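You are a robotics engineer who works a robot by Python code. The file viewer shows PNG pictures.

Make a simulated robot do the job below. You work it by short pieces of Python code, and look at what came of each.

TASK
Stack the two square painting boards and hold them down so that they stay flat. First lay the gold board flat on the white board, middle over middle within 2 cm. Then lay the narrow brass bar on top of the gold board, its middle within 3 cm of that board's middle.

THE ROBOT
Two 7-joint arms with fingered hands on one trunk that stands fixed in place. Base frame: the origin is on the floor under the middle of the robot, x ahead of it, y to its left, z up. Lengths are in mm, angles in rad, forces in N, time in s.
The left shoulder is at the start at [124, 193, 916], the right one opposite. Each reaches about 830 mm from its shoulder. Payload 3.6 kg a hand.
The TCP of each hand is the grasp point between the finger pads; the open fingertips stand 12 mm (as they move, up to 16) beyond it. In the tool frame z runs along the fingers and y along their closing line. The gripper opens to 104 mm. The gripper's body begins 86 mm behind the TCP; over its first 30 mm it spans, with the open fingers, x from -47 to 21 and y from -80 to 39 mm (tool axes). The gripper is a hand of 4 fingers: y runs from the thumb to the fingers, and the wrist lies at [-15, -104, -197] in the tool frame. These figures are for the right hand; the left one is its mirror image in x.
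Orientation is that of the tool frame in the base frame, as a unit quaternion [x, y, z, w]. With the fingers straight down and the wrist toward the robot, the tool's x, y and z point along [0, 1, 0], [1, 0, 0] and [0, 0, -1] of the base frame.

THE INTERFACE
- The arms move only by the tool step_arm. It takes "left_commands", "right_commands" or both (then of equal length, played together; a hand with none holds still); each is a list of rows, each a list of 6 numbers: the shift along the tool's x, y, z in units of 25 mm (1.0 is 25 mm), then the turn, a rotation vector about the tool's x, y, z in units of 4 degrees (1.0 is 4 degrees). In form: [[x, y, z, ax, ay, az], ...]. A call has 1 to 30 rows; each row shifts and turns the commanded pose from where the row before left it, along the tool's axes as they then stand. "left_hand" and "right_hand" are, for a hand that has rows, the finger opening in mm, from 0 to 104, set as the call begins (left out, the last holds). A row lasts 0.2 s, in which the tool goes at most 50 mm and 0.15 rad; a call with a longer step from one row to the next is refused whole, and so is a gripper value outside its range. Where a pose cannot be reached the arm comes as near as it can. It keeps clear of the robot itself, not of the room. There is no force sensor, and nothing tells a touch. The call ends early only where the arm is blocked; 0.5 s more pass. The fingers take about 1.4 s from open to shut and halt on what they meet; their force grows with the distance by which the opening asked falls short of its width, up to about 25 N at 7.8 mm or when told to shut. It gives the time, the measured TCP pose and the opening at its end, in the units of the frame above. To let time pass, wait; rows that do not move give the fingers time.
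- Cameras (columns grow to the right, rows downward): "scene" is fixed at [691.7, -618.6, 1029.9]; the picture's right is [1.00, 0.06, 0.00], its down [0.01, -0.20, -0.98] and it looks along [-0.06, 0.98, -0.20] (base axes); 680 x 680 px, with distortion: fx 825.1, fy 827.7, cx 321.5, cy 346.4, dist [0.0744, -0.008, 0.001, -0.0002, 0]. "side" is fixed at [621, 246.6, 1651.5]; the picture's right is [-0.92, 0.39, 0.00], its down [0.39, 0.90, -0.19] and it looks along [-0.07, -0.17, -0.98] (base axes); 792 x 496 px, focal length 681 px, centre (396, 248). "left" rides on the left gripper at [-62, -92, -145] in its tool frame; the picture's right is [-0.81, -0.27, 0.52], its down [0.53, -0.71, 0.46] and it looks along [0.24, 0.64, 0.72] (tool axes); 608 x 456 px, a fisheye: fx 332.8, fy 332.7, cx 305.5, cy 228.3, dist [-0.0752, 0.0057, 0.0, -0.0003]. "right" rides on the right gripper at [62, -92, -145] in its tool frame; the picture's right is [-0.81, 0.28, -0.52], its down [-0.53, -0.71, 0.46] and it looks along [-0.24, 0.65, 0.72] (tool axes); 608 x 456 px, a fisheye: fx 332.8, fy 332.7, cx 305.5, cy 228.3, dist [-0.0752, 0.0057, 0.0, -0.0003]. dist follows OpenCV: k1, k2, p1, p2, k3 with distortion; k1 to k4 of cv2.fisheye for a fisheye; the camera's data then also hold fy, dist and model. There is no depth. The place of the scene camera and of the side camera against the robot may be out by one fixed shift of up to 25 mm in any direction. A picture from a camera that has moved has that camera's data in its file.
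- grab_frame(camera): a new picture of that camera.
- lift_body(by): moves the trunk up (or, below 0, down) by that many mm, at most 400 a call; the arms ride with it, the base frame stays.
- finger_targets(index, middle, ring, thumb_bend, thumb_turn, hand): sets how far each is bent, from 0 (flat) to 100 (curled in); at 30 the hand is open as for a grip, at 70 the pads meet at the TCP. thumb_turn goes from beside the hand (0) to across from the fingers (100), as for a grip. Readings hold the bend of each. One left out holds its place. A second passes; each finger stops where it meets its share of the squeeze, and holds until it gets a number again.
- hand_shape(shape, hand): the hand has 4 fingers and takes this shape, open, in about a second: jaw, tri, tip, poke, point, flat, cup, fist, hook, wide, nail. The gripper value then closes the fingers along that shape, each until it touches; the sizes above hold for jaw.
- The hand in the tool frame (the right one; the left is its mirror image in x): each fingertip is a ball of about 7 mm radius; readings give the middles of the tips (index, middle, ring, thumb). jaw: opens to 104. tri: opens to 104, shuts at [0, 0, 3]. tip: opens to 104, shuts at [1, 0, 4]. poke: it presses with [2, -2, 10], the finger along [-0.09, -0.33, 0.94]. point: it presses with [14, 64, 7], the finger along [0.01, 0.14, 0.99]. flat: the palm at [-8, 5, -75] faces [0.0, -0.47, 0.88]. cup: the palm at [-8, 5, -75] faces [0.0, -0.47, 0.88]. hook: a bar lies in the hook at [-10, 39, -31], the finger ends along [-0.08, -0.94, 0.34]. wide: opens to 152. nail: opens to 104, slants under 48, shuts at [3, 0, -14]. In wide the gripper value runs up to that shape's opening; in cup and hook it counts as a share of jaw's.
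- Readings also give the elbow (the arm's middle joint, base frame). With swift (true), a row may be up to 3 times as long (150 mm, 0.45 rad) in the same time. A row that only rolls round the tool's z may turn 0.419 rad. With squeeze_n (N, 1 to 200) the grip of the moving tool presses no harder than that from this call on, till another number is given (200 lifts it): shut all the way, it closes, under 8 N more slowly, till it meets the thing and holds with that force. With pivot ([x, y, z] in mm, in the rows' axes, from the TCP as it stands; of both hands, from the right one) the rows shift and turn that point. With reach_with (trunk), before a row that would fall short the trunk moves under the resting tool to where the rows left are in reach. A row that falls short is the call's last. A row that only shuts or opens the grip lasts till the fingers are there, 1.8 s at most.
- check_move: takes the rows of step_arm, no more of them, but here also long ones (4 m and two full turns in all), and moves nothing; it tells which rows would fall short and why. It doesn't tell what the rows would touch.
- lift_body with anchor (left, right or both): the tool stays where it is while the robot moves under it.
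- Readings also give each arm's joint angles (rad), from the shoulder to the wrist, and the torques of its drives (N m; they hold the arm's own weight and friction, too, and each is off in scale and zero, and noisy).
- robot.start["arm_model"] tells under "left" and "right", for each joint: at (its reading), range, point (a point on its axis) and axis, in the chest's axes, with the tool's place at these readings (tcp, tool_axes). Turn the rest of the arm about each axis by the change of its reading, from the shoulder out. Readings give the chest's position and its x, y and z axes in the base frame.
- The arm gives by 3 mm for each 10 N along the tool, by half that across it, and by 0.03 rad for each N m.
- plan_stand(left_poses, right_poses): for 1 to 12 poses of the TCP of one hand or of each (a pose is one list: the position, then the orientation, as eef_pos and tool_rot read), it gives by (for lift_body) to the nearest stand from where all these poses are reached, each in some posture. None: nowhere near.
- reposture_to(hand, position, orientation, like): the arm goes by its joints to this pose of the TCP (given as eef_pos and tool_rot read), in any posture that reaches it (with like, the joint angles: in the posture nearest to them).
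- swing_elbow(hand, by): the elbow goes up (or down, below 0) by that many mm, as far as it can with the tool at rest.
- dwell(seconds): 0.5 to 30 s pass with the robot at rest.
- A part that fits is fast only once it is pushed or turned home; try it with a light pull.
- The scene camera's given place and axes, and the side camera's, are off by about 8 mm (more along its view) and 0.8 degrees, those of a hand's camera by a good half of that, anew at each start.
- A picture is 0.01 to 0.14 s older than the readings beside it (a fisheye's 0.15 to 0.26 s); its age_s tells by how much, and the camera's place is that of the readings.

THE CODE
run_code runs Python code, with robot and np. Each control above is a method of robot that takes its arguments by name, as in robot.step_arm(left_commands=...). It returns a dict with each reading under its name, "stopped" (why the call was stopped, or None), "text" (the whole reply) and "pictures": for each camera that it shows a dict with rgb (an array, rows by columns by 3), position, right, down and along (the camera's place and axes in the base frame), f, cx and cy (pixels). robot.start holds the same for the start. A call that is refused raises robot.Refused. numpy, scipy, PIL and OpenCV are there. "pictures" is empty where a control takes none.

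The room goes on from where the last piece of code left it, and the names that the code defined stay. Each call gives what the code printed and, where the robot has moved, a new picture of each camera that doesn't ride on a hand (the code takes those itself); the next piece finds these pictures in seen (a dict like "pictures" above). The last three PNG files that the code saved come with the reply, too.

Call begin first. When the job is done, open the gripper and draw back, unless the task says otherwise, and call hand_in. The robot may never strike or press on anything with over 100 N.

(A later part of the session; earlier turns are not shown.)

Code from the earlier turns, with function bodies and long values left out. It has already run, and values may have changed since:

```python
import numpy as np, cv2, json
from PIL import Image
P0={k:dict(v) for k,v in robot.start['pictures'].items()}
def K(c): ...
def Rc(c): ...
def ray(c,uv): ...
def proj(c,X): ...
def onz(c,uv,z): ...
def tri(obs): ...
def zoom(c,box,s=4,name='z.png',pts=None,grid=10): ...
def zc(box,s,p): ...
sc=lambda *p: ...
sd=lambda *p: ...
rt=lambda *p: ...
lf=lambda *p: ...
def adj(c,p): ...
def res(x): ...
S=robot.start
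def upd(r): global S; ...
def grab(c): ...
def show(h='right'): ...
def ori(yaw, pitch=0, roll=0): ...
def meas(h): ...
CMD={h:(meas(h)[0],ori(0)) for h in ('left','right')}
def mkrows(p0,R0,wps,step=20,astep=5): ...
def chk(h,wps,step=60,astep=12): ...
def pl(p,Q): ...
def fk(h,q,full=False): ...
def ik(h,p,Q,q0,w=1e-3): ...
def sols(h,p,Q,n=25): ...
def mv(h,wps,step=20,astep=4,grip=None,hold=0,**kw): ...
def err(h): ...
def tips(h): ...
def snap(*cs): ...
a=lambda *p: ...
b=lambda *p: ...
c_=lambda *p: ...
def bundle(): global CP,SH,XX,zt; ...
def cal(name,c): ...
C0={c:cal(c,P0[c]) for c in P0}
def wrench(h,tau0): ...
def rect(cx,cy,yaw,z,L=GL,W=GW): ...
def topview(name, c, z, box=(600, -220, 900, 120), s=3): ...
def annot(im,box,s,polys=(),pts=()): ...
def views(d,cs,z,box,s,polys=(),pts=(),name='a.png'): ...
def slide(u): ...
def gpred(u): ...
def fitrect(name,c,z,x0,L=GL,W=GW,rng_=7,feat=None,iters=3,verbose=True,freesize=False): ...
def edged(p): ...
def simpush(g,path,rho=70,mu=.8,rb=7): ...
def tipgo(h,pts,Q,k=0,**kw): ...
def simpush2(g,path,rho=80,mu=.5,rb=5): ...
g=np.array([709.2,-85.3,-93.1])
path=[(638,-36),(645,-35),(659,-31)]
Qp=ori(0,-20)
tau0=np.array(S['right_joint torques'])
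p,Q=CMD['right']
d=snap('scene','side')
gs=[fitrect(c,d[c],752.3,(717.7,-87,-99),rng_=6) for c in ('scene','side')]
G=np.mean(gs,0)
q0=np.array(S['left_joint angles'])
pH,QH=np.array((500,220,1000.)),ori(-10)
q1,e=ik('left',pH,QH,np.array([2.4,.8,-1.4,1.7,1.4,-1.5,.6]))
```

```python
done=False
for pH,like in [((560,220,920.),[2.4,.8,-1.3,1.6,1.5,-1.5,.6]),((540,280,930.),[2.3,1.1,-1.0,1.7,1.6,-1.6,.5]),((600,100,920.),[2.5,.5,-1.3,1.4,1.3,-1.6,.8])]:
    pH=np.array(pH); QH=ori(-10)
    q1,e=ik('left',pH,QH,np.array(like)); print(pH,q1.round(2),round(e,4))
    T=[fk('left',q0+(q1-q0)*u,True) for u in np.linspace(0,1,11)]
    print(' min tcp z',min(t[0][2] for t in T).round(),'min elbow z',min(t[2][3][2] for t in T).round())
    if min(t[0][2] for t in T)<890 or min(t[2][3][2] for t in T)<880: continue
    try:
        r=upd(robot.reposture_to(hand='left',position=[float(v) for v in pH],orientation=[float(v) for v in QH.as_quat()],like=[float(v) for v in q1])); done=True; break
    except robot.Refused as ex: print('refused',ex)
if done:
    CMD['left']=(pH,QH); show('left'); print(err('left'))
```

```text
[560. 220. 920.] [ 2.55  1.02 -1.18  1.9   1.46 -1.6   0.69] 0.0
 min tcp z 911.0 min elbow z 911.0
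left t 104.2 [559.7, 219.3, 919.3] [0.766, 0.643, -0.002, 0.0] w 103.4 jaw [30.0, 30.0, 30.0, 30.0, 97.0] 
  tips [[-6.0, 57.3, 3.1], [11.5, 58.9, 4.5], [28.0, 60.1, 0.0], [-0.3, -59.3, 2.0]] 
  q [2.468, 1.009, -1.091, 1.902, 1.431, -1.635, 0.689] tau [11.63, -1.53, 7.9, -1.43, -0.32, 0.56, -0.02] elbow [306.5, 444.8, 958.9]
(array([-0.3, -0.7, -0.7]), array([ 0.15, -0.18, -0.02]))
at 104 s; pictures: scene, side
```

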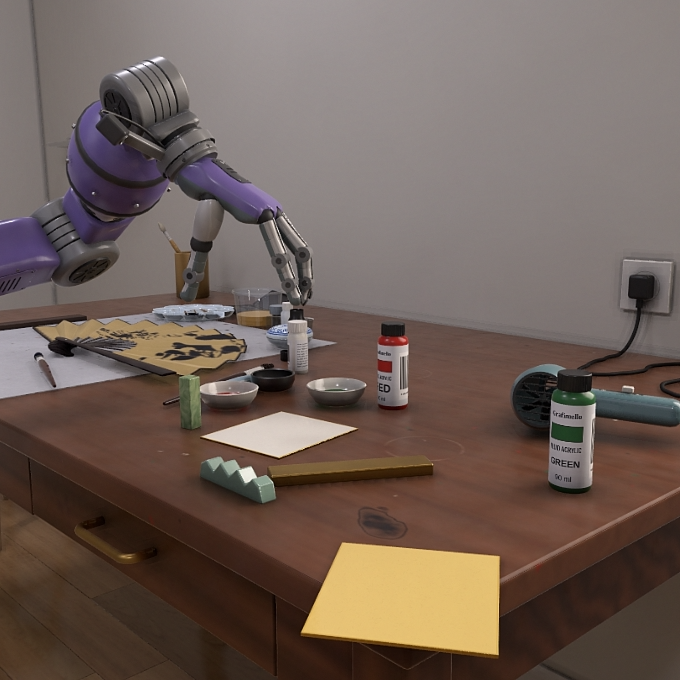

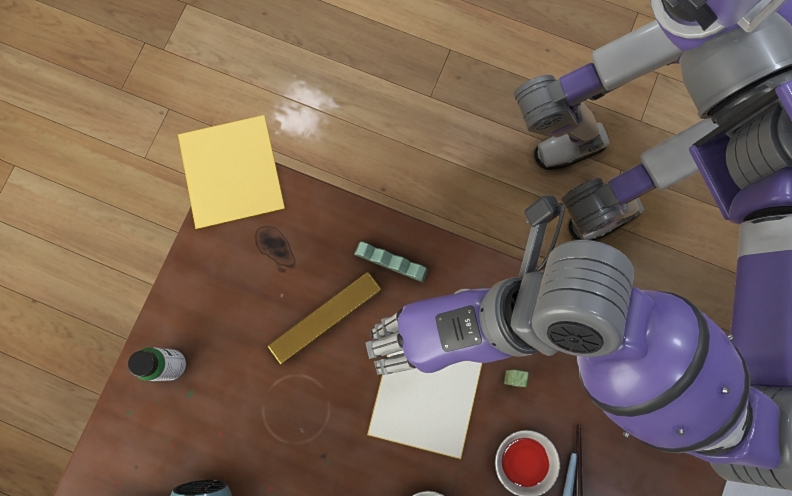

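```python
upd(robot.hand_shape(shape='wide',hand='left'))
psi=G[2]+90; ux=np.array([-np.sin(np.radians(psi)),np.cos(np.radians(psi))]); off=9
cg=G[:2]-off*ux; print(G,cg)
W=np.array([588.6,286.2,53.5]); psiW=W[2]-90; uxW=np.array([-np.sin(np.radians(psiW)),np.cos(np.radians(psiW))]); cw=W[:2]-off*uxW
chk('left',[((640,60,880),ori(psi)),((*cg,800),ori(psi)),((*cg,748),ori(psi)),((*cg,830),ori(psi)),((*cw,830),ori(psiW)),((*cw,757),ori(psiW))],step=50,astep=8)
d=snap('left','scene','side')
Qw=ori(psiW); tp=np.r_[cw,757]+Qw.apply([[-6,76,-8],[11,77,-8],[28,77,-8],[0,-77,-8],[-62,-92,-145]])
print(tp.round())
box=(400,120,780,480)
Image.fromarray(np.hstack([annot(topview(c,p_,752,box,2),box,2,[rect(*W,752)],tp) for c,p_ in (('side',P0['side']),('left',P0['left']))])).save('a.png')
print('seal top',tri([(C0['side'],(516,378)),(C0['scene'],(189,377))]))
Image.fromarray(d['left']['rgb']).save('b.png')
```

```text
[718.04650839 -87.1900147  -99.10552091] [716.62222948 -96.07660176]
22 rows: every row is in reach
left fingertips at the last pose, as now bent (base frame): [[646.0, 226.0, 771.0], [656.0, 239.0, 770.0], [665.0, 253.0, 772.0], [516.0, 328.0, 771.0]]
[[641. 229. 765.]
 [652. 242. 765.]
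 [662. 256. 765.]
 [521. 325. 765.]
 [472. 284. 902.]]
seal top (array([482.39371072, 308.25839953, 811.22319058]), [array([ 1.4, -0.9]), array([1.8, 0.1])])
at 105 s; pictures: scene, side, a.png, b.png
```

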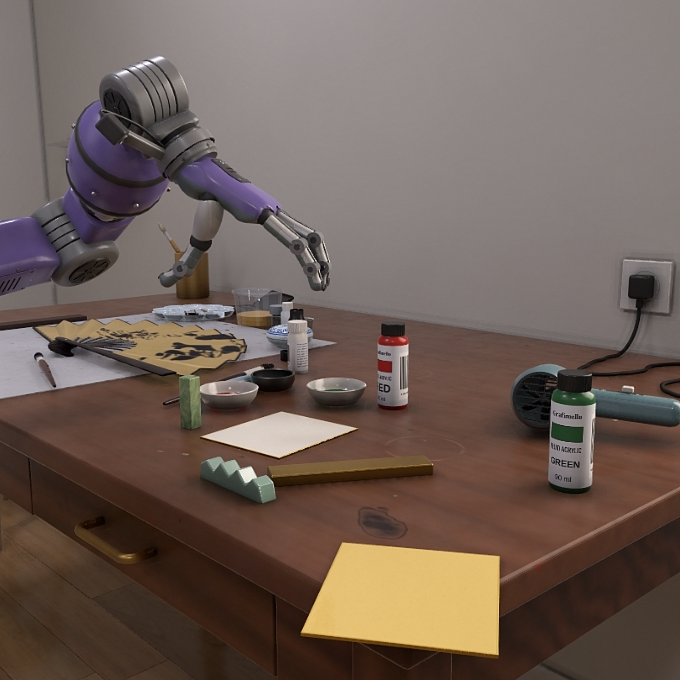

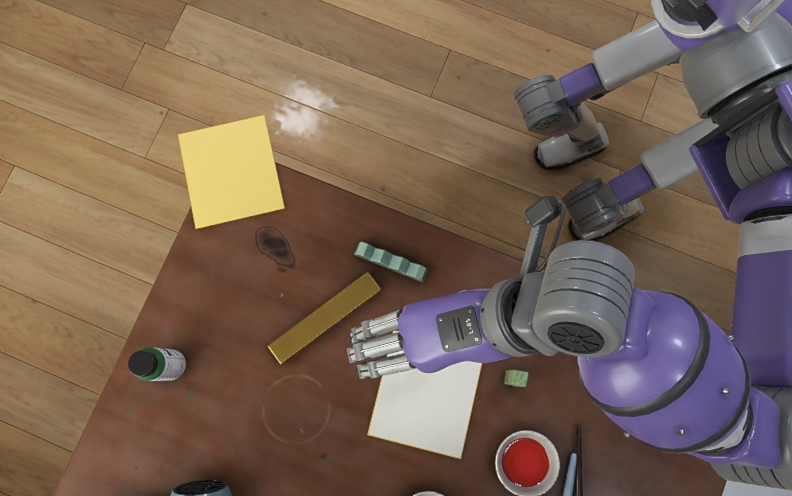

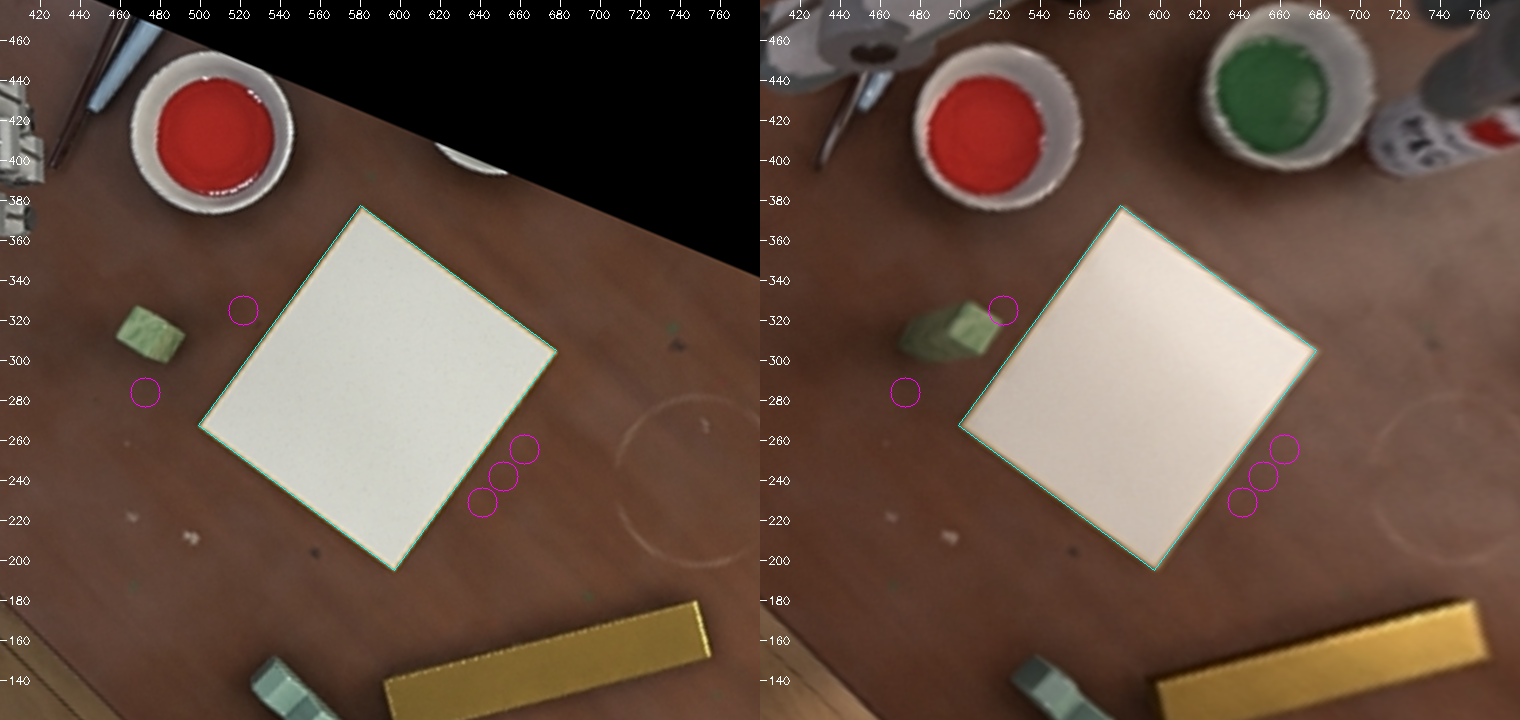

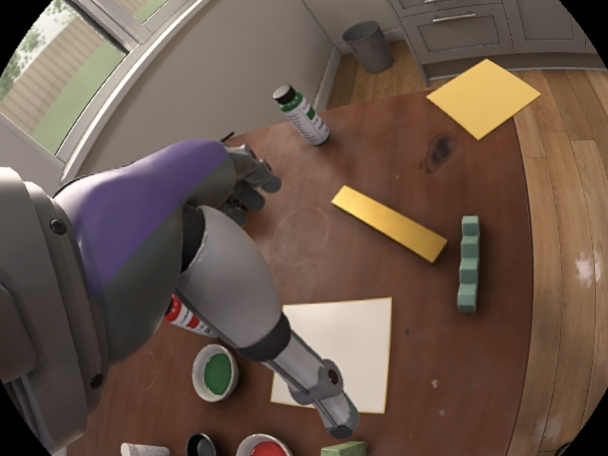

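```python
Qg=ori(psi)
mv('left',[((640,60,880),Qg),((*cg,820),Qg)],step=20,grip=138)
mv('left',[((*cg,775),Qg)],step=8,hold=1); show('left'); print(err('left'),tips('left').round(1).tolist(),edged(tips('left')).round(1).tolist())
d=snap('scene','side','left')
gs=[fitrect(c,d[c],752.3,G,rng_=6) for c in ('scene','side','left')]
zoom(d['scene'],(260,480,560,680),4,'b.png',pts=proj(C0['scene'],tips('left')))
zoom(d['left'],(200,100,500,456),3,'c.png',pts=proj(cal('left',d['left']),tips('left')))
views(d,['side','scene','left'],752.3,(600,-200,840,40),2,[rect(*G,752.3)],tips('left'))
```

```text
left t 111.1 [716.2, -95.6, 774.3] [0.761, 0.649, -0.001, 0.0] w 139.8 wide [20.0, 20.0, 18.0, 0.0, 100.0] 
  tips [[-6.1, 76.2, -7.2], [11.0, 76.1, -6.7], [28.4, 75.4, -10.7], [0.1, -76.7, -8.8]] 
  q [2.363, -0.016, -1.456, 0.974, 1.066, -1.264, 0.88] tau [17.65, 0.26, 6.82, 0.64, -0.55, 0.6, 0.03] elbow [434.6, 160.4, 936.5]
(array([-0.4,  0.5, -0.7]), array([ 0.07, -0.09, -0.02])) [[790.5, -113.6, 781.4], [793.1, -96.7, 780.9], [795.2, -79.4, 784.9], [640.5, -83.4, 783.2]] [[40.6, -66.5], [30.5, -80.3], [19.7, -94.0], [-86.9, 18.2]]
scene [717.8 -87.  -99.1 136.4 121.9] n [30 30 30 30] mad 0.25
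side [718.4 -87.7 -99.  136.4 121.9] n [19 30 13  0] mad 0.49
left [717.7 -85.5 -98.9 136.4 121.9] n [22  0  0 30] mad 0.25
at 111 s; pictures: scene, side, b.png, c.png, a.png
```

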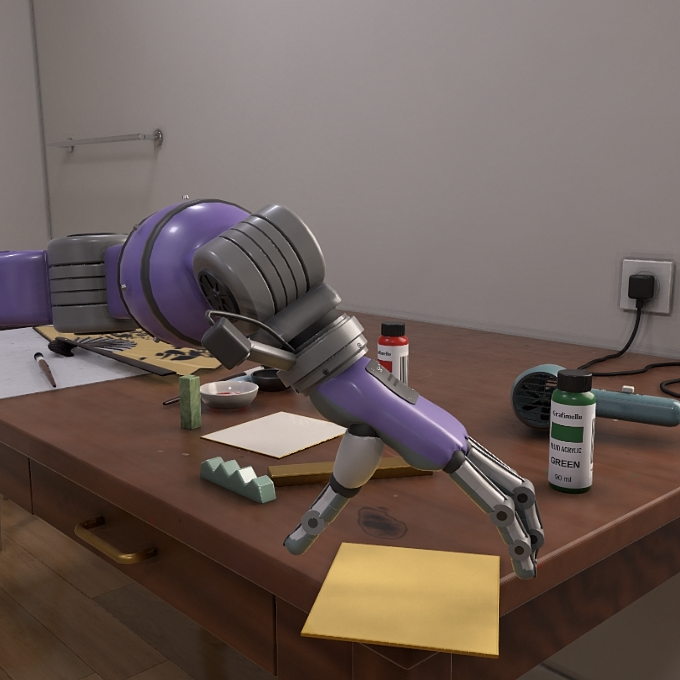

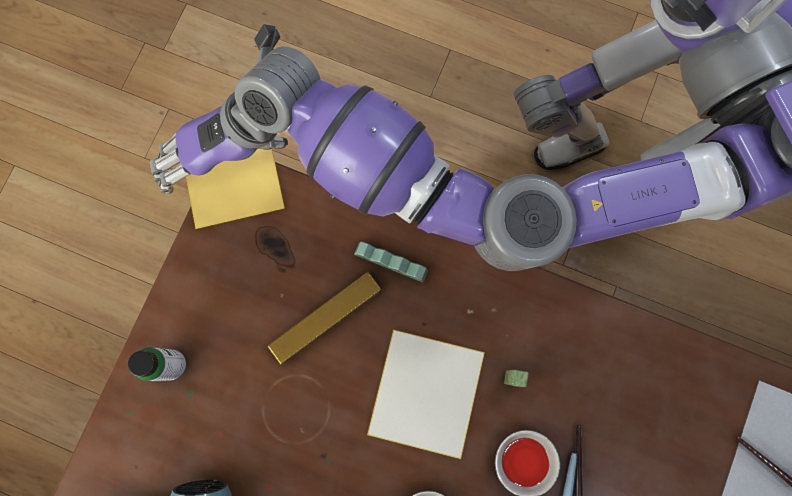

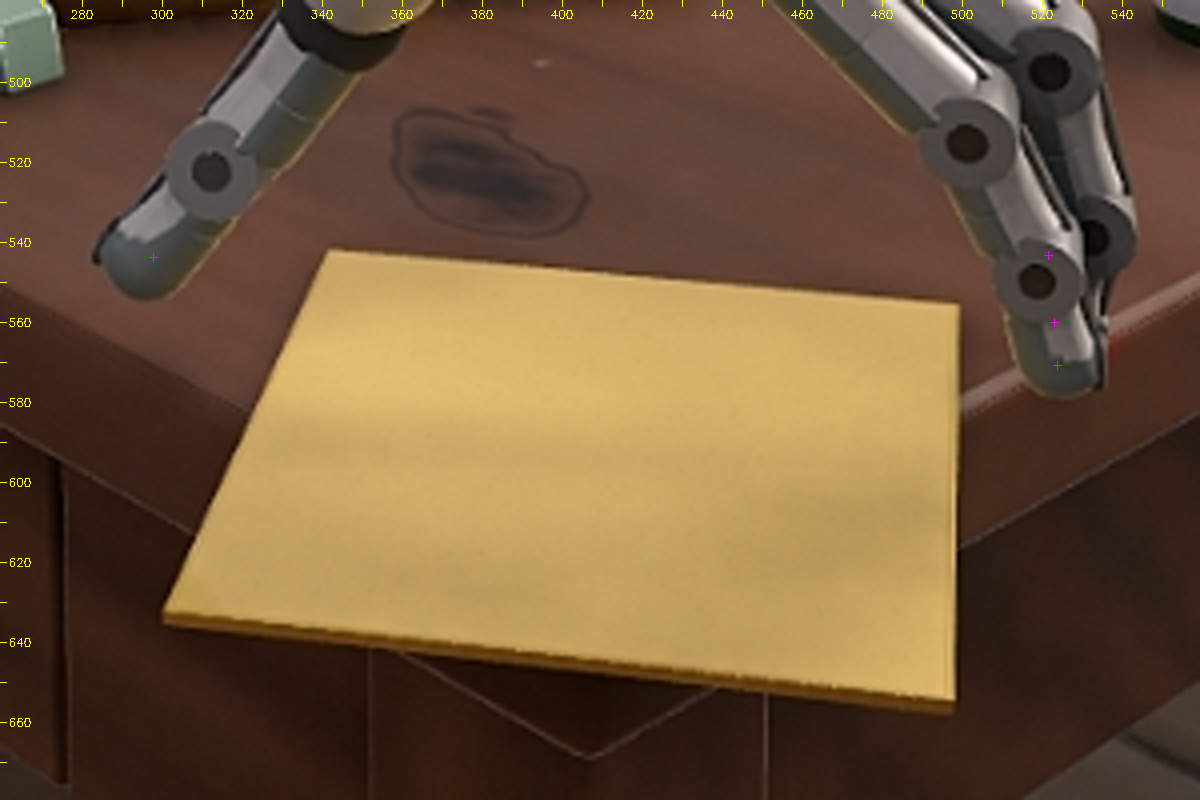

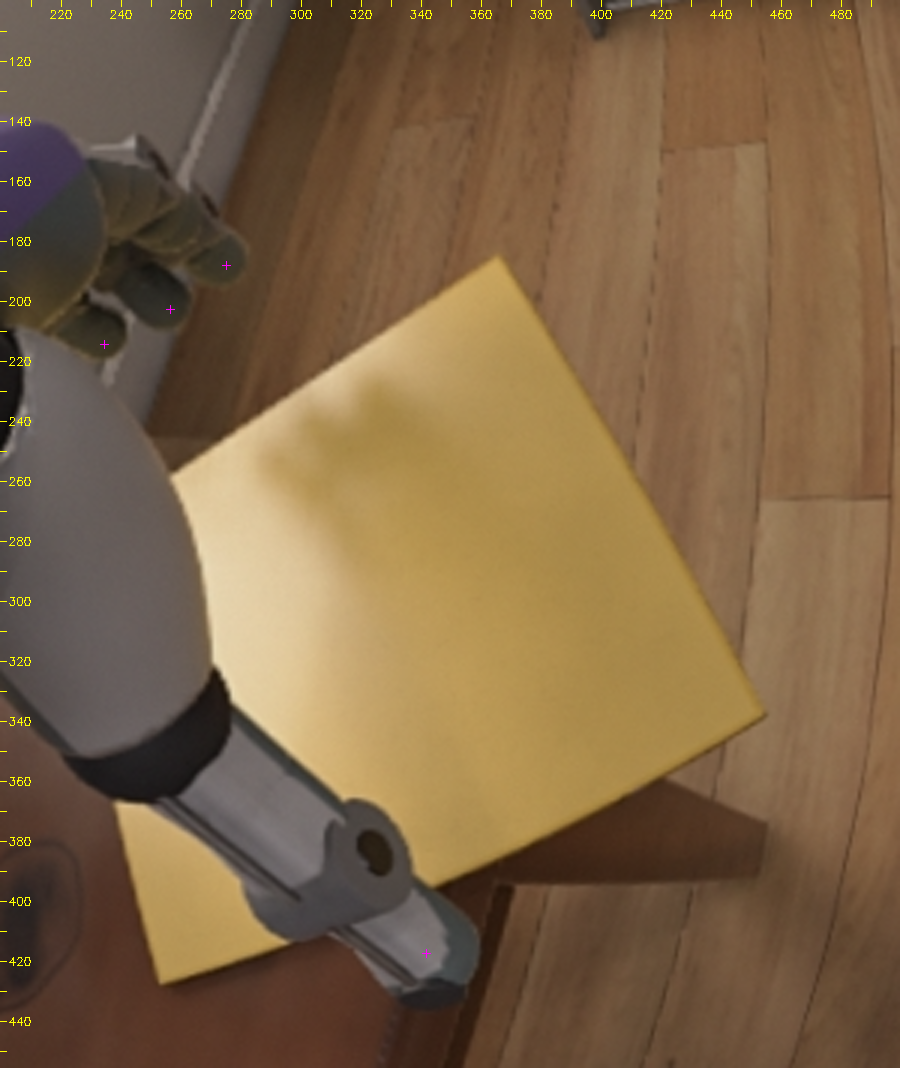

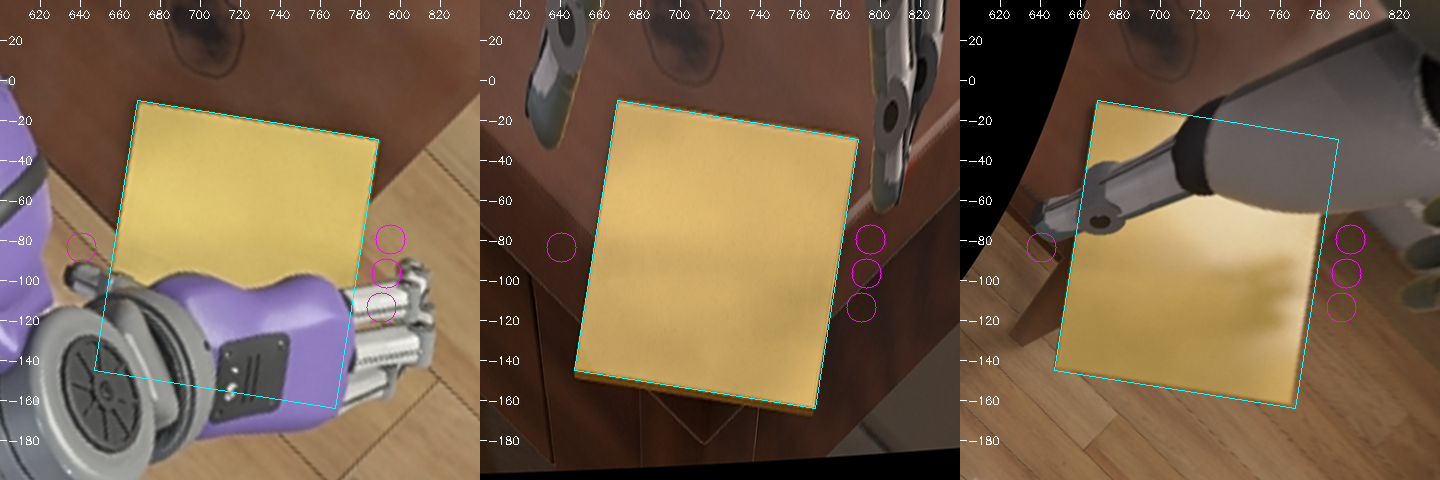

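```python
mv('left',[((*cg,756),Qg)],step=5); tau0=np.array(S['left_joint torques'])
mv('left',[((*cg,747.5),Qg)],step=2.5); print(err('left'),wrench('left',tau0).round(1),tips('left').round(1).tolist())
mv('left',[CMD['left']],grip=128,hold=2,squeeze_n=8); print(S['left_grip_width'],err('left'),wrench('left',tau0).round(1),tips('left').round(1).tolist())
d=snap('scene'); im1=zoom(d['scene'],(260,510,560,680),4,None,pts=proj(C0['scene'],tips('left')))
mv('left',[CMD['left']],grip=112,hold=5,squeeze_n=8); print(S['left_grip_width'],err('left'),wrench('left',tau0).round(1),tips('left').round(1).tolist()); show('left')
d=snap('scene','side','left'); im2=zoom(d['scene'],(260,510,560,680),4,None,pts=proj(C0['scene'],tips('left')))
Image.fromarray(np.vstack([im1,im2])).save('b.png')
gs=[fitrect(c,d[c],752.3,G,rng_=6) for c in ('scene','side','left')]
zoom(d['left'],(200,100,500,456),3,'c.png',pts=proj(cal('left',d['left']),tips('left')))
```

```text
(array([-0.8, -0.1, -1.4]), array([ 0.07, -0.09, -0.02])) [-0.1 -0.   0.4] [[790.1, -114.2, 753.2], [792.7, -97.3, 752.7], [794.8, -80.0, 756.7], [640.1, -84.0, 755.0]]
127.7 (array([-0.6, -0. , -1.3]), array([ 0.07, -0.09, -0.02])) [0.3 0.  0. ] [[785.3, -112.9, 750.8], [787.8, -96.9, 748.8], [790.0, -79.8, 752.9], [644.4, -85.2, 750.8]]
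118.1 (array([-1.2,  0.4,  0.1]), array([-0.09, -0.07, -0.02])) [ 0.3 -0.3  1.5] [[780.0, -111.2, 749.7], [780.8, -95.4, 746.4], [785.2, -78.1, 751.2], [650.3, -85.4, 749.4]]
left t 116.6 [715.4, -95.7, 747.6] [0.761, 0.649, 0.0, 0.001] w 118.1 wide [26.0, 27.0, 26.0, 9.0, 98.0] 
  tips [[-5.1, 66.2, -2.0], [10.6, 64.5, 1.3], [28.4, 66.2, -3.5], [-0.1, -65.9, -1.9]] 
  q [2.313, -0.007, -1.471, 0.995, 1.025, -1.23, 0.908] tau [17.13, 0.03, 6.44, 0.5, -0.38, 0.33, 0.03] elbow [436.4, 159.9, 922.5]
scene [717.9 -87.2 -99.2 136.4 121.9] n [25 15  9 30] mad 0.48
side [718.4 -87.9 -98.3 136.4 121.9] n [16 30 10  5] mad 0.3
left [718.4 -86.3 -98.4 136.4 121.9] n [25  6  0 30] mad 0.24
at 117 s; pictures: scene, side, b.png, c.png
```

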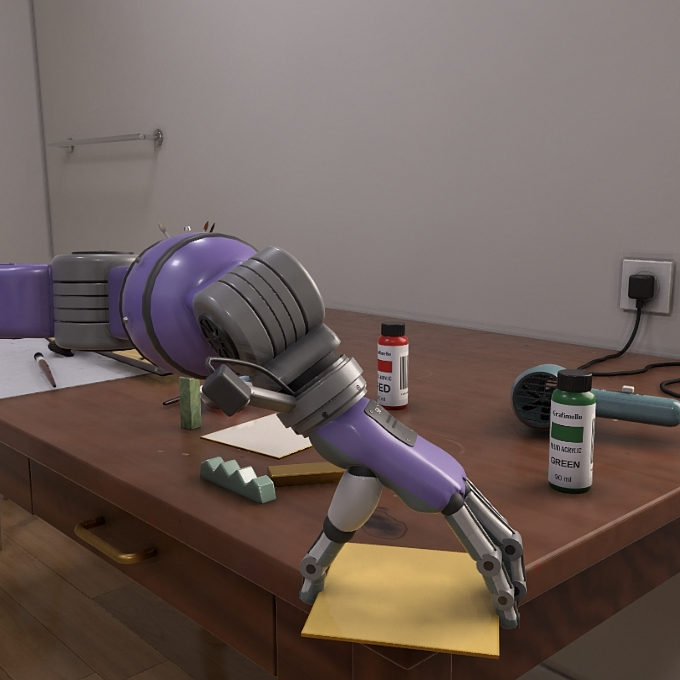

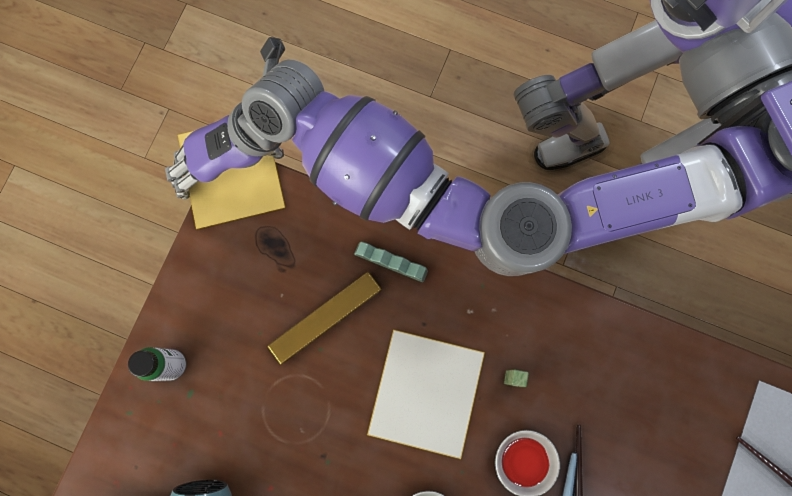

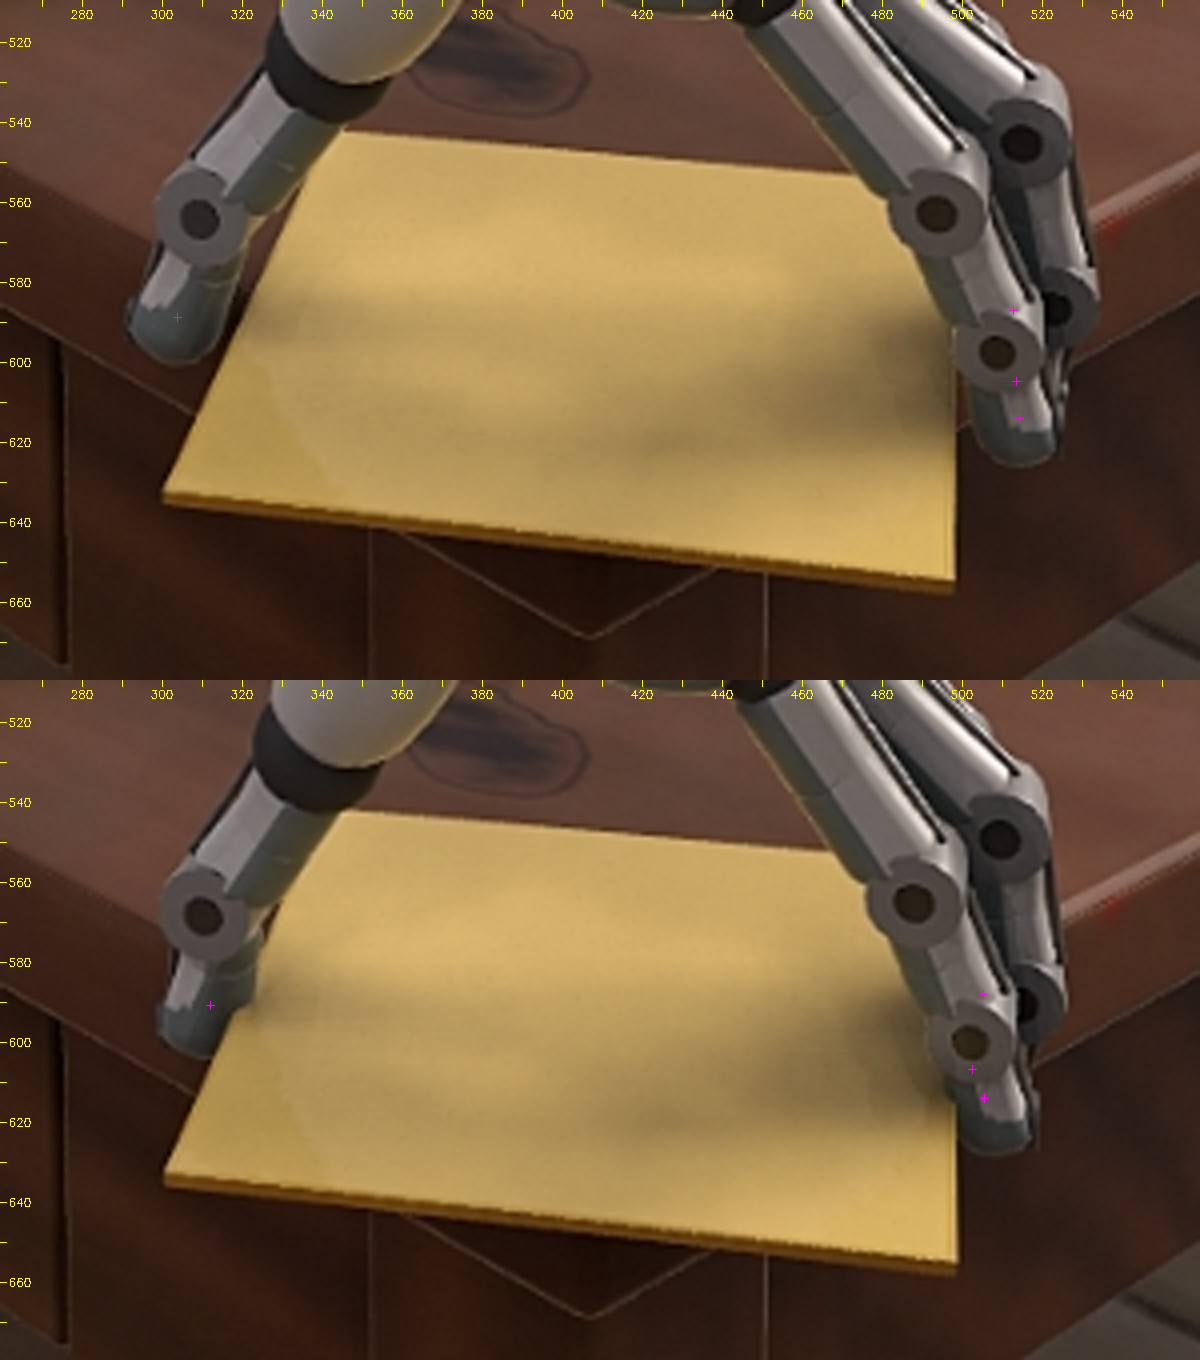

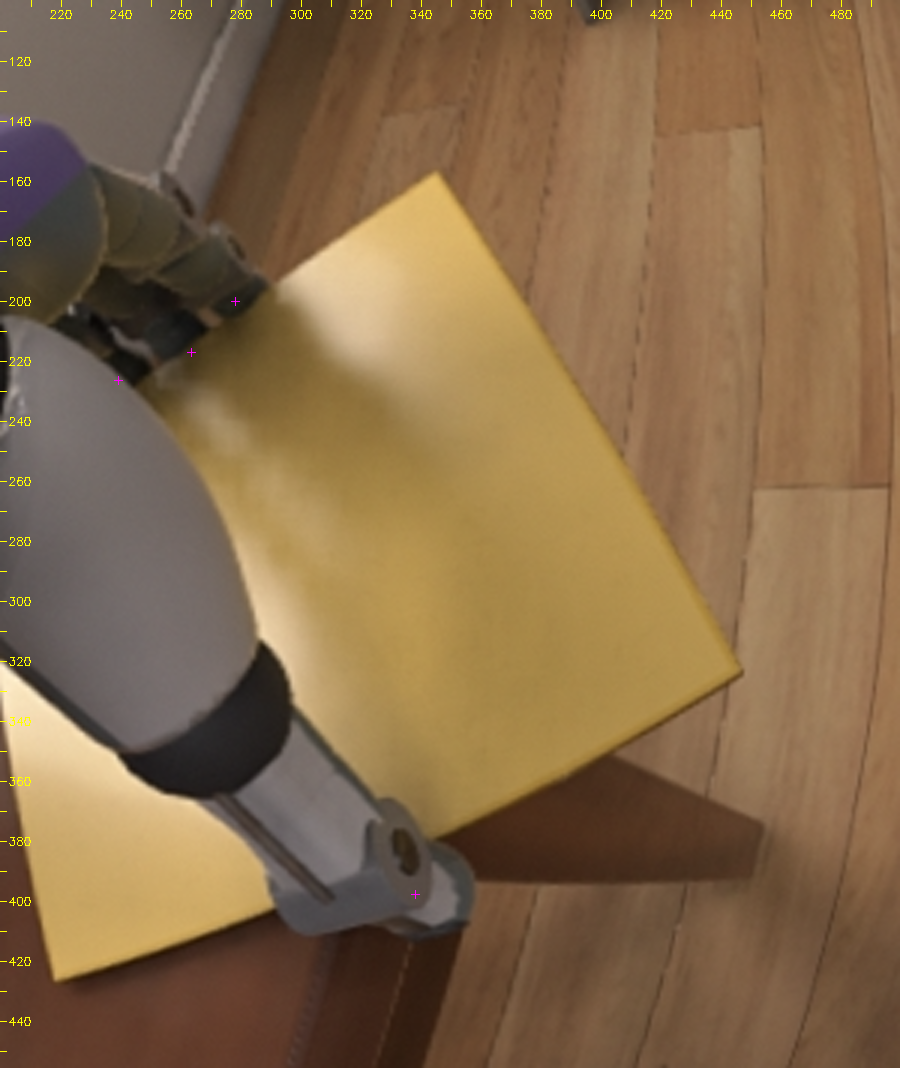

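```python
dG=d
def corners_px(c,guess):
    g=cv2.cvtColor(np.ascontiguousarray(c['rgb']),cv2.COLOR_RGB2GRAY)
    return cv2.cornerSubPix(g,np.array(guess,np.float32).reshape(-1,1,2),(5,5),(-1,-1),(3,40,.01)).reshape(-1,2)
cz=lambda *p: zc((200,100),3,p)
k0=corners_px(dG['left'],[cz(437,171),cz(744,671),cz(55,982)]); print(k0.round(1).tolist())
mv('left',[((*cg,757.5),Qg)],step=2)
d=snap('left'); print(corners_px(d['left'],k0).round(1).tolist(),S['left_grip_width'],S['left_fingertips'])
upd(robot.dwell(seconds=3))
d=snap('scene','side','left'); print(corners_px(d['left'],k0).round(1).tolist(),S['left_grip_width'],S['left_fingertips'],err('left'))
zoom(d['scene'],(260,490,560,680),4,'b.png',pts=proj(C0['scene'],rect(*G,762.3)))
zoom(d['left'],(200,100,500,456),3,'c.png',pts=k0)
```

```text
[[345.0, 156.8000030517578], [447.6000061035156, 323.0], [217.89999389648438, 426.6000061035156]]
[[346.6000061035156, 159.1999969482422], [448.3999938964844, 323.70001220703125], [215.39999389648438, 426.6000061035156]] 118.0 [[-5.1, 66.2, -2.0], [10.6, 64.5, 1.3], [28.4, 66.2, -3.5], [-0.1, -65.9, -1.9]]
[[347.8999938964844, 161.3000030517578], [448.70001220703125, 326.0], [217.89999389648438, 426.6000061035156]] 117.4 [[-6.3, 65.5, -0.8], [10.6, 64.5, 1.3], [26.8, 66.3, -3.7], [-0.1, -66.8, -2.3]] (array([-0. , -0.3,  1.7]), array([ 0.  ,  0.  , -0.02]))
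at 121 s; pictures: scene, side, b.png, c.png
```

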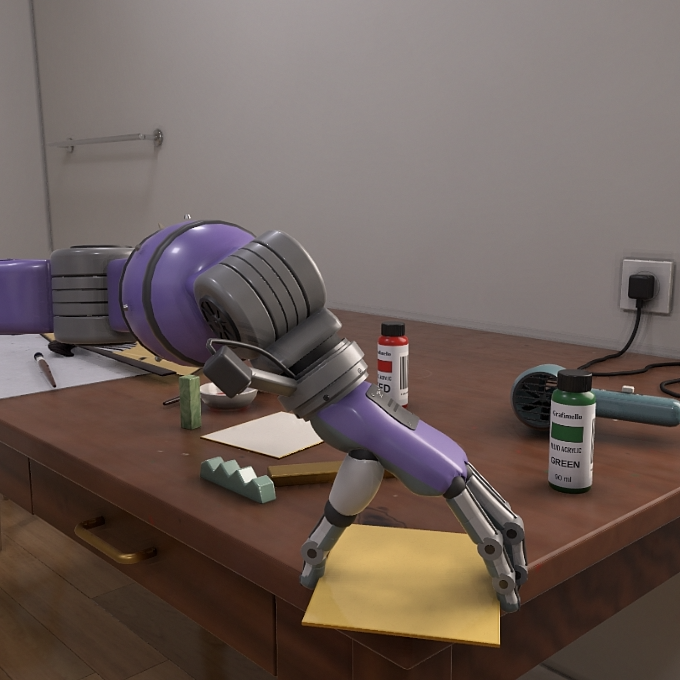

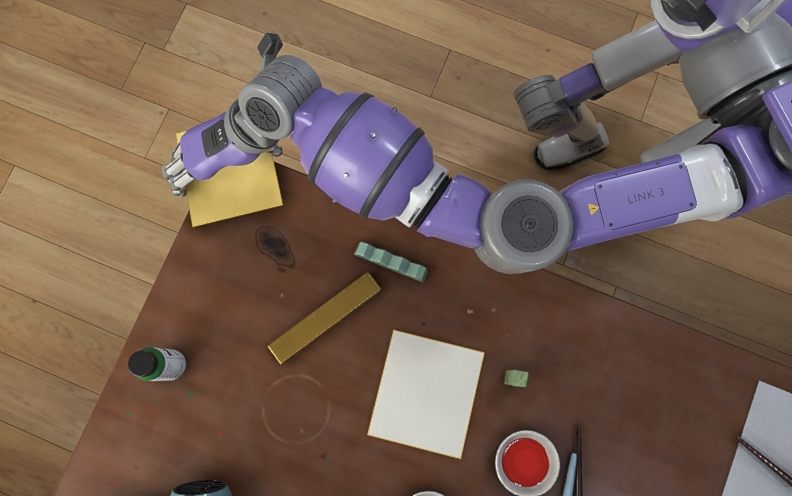

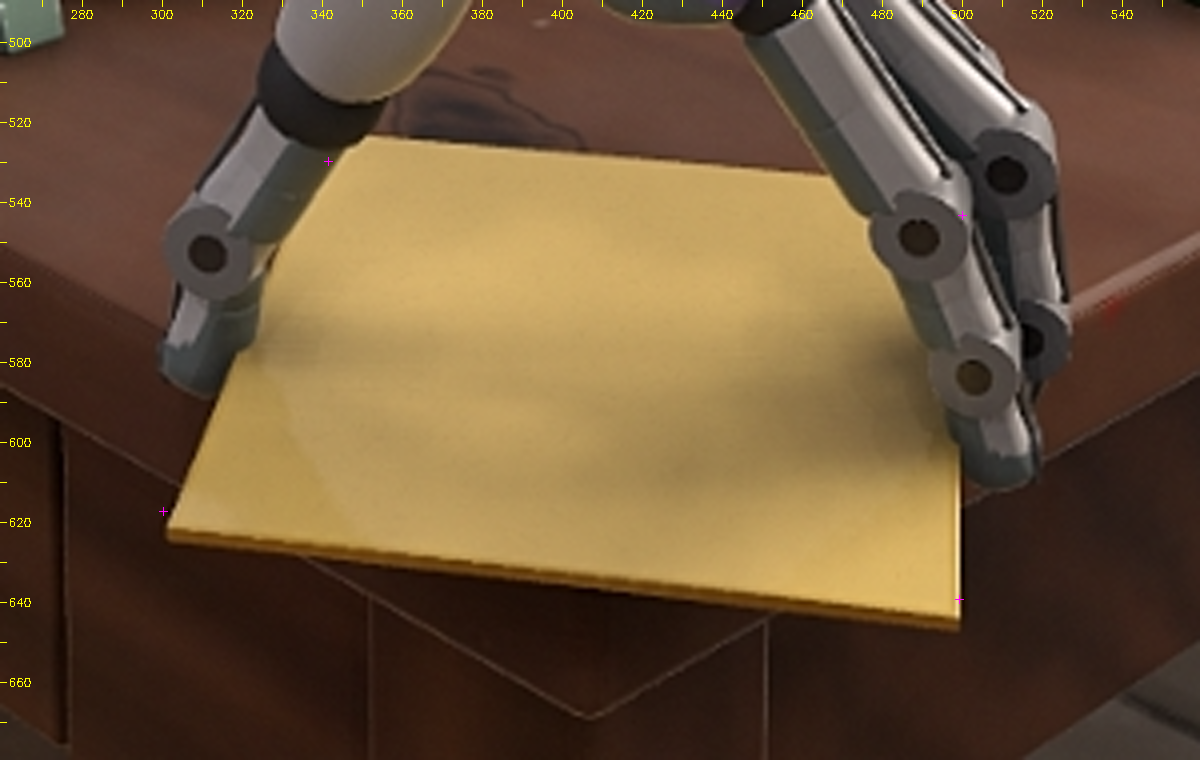

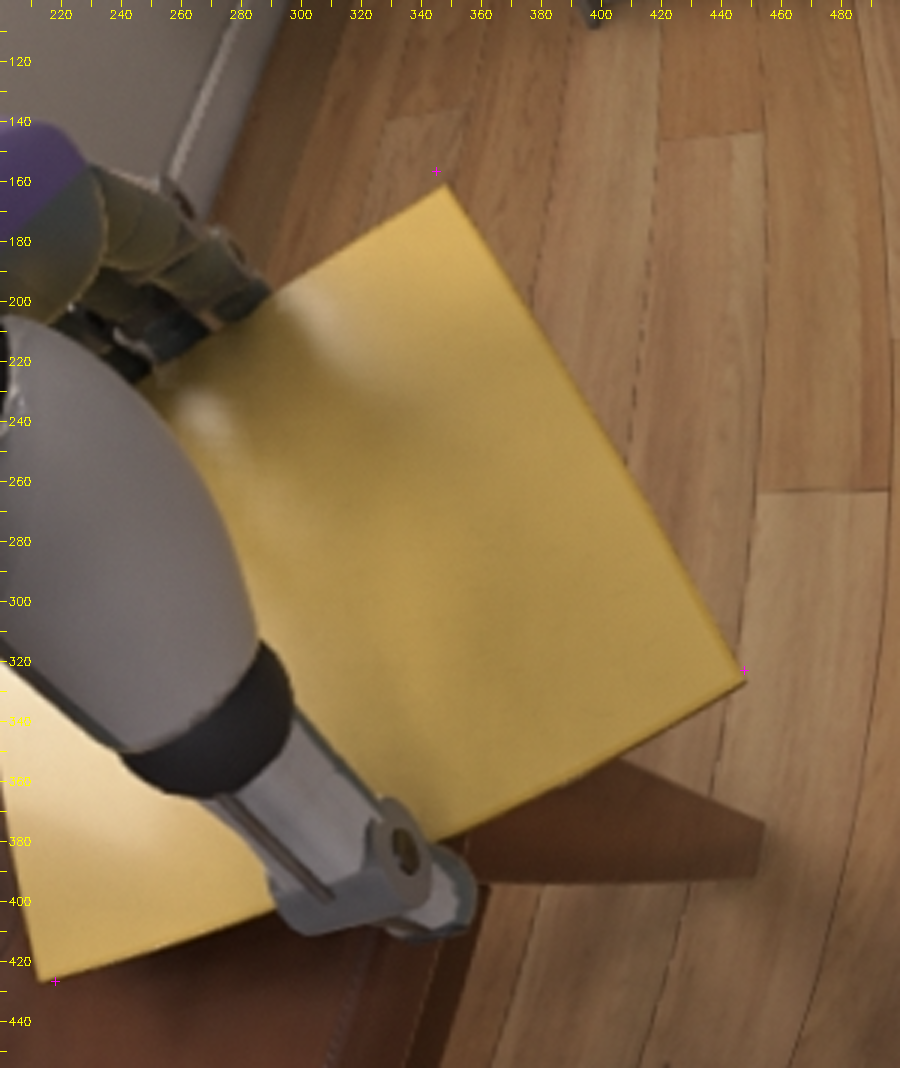

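```python
mv('left',[((*cg,772),Qg),((700,-20,800),ori(psi-4))],step=12)
d=snap('left'); k1=corners_px(d['left'],[(348.5,162.5),(449,327),(212,426.6)]); print(k1.round(1).tolist(),S['left_grip_width'],S['left_fingertips'])
ok=S['left_grip_width']>115 and np.abs(k1-k0).max()<14
if ok:
    mv('left',[((625,190,805),ori(psiW+4)),((*cw,795),Qw)],step=18)
    d=snap('scene','side','left'); print(S['left_grip_width'],S['left_fingertips'],err('left')); show('left')
    zoom(d['scene'],(160,330,400,480),5,'b.png',pts=proj(C0['scene'],rect(*W,751.9)))
zoom(d['left'],(150,100,520,456),3,'c.png',pts=k0)
```

```text
[[349.20001220703125, 162.3000030517578], [447.79998779296875, 328.20001220703125], [212.1999969482422, 426.6000061035156]] 116.4 [[-6.2, 64.5, -1.0], [10.6, 64.5, 1.3], [27.9, 66.3, -3.7], [-0.1, -66.8, -2.3]]
119.4 [[-6.5, 66.2, -2.4], [10.8, 65.1, -0.3], [27.0, 66.6, -2.5], [0.5, -66.4, -2.3]] (array([ 0.1, -0.7, -1.1]), array([ 0.  , -0.26, -0.25]))
left t 127.5 [583.3, 278.3, 793.9] [0.892, 0.452, -0.002, 0.001] w 119.4 wide [27.0, 27.0, 26.0, 9.0, 97.0] 
  tips [[-6.5, 66.2, -2.4], [10.8, 65.1, -0.3], [27.0, 66.6, -2.5], [0.5, -66.4, -2.3]] 
  q [2.264, 1.222, -1.257, 1.782, 1.66, -1.19, -0.072] tau [11.48, -0.13, 8.53, 0.12, -0.02, 0.66, 0.0] elbow [259.0, 476.3, 915.7]
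at 127 s; pictures: scene, side, b.png, c.png
```

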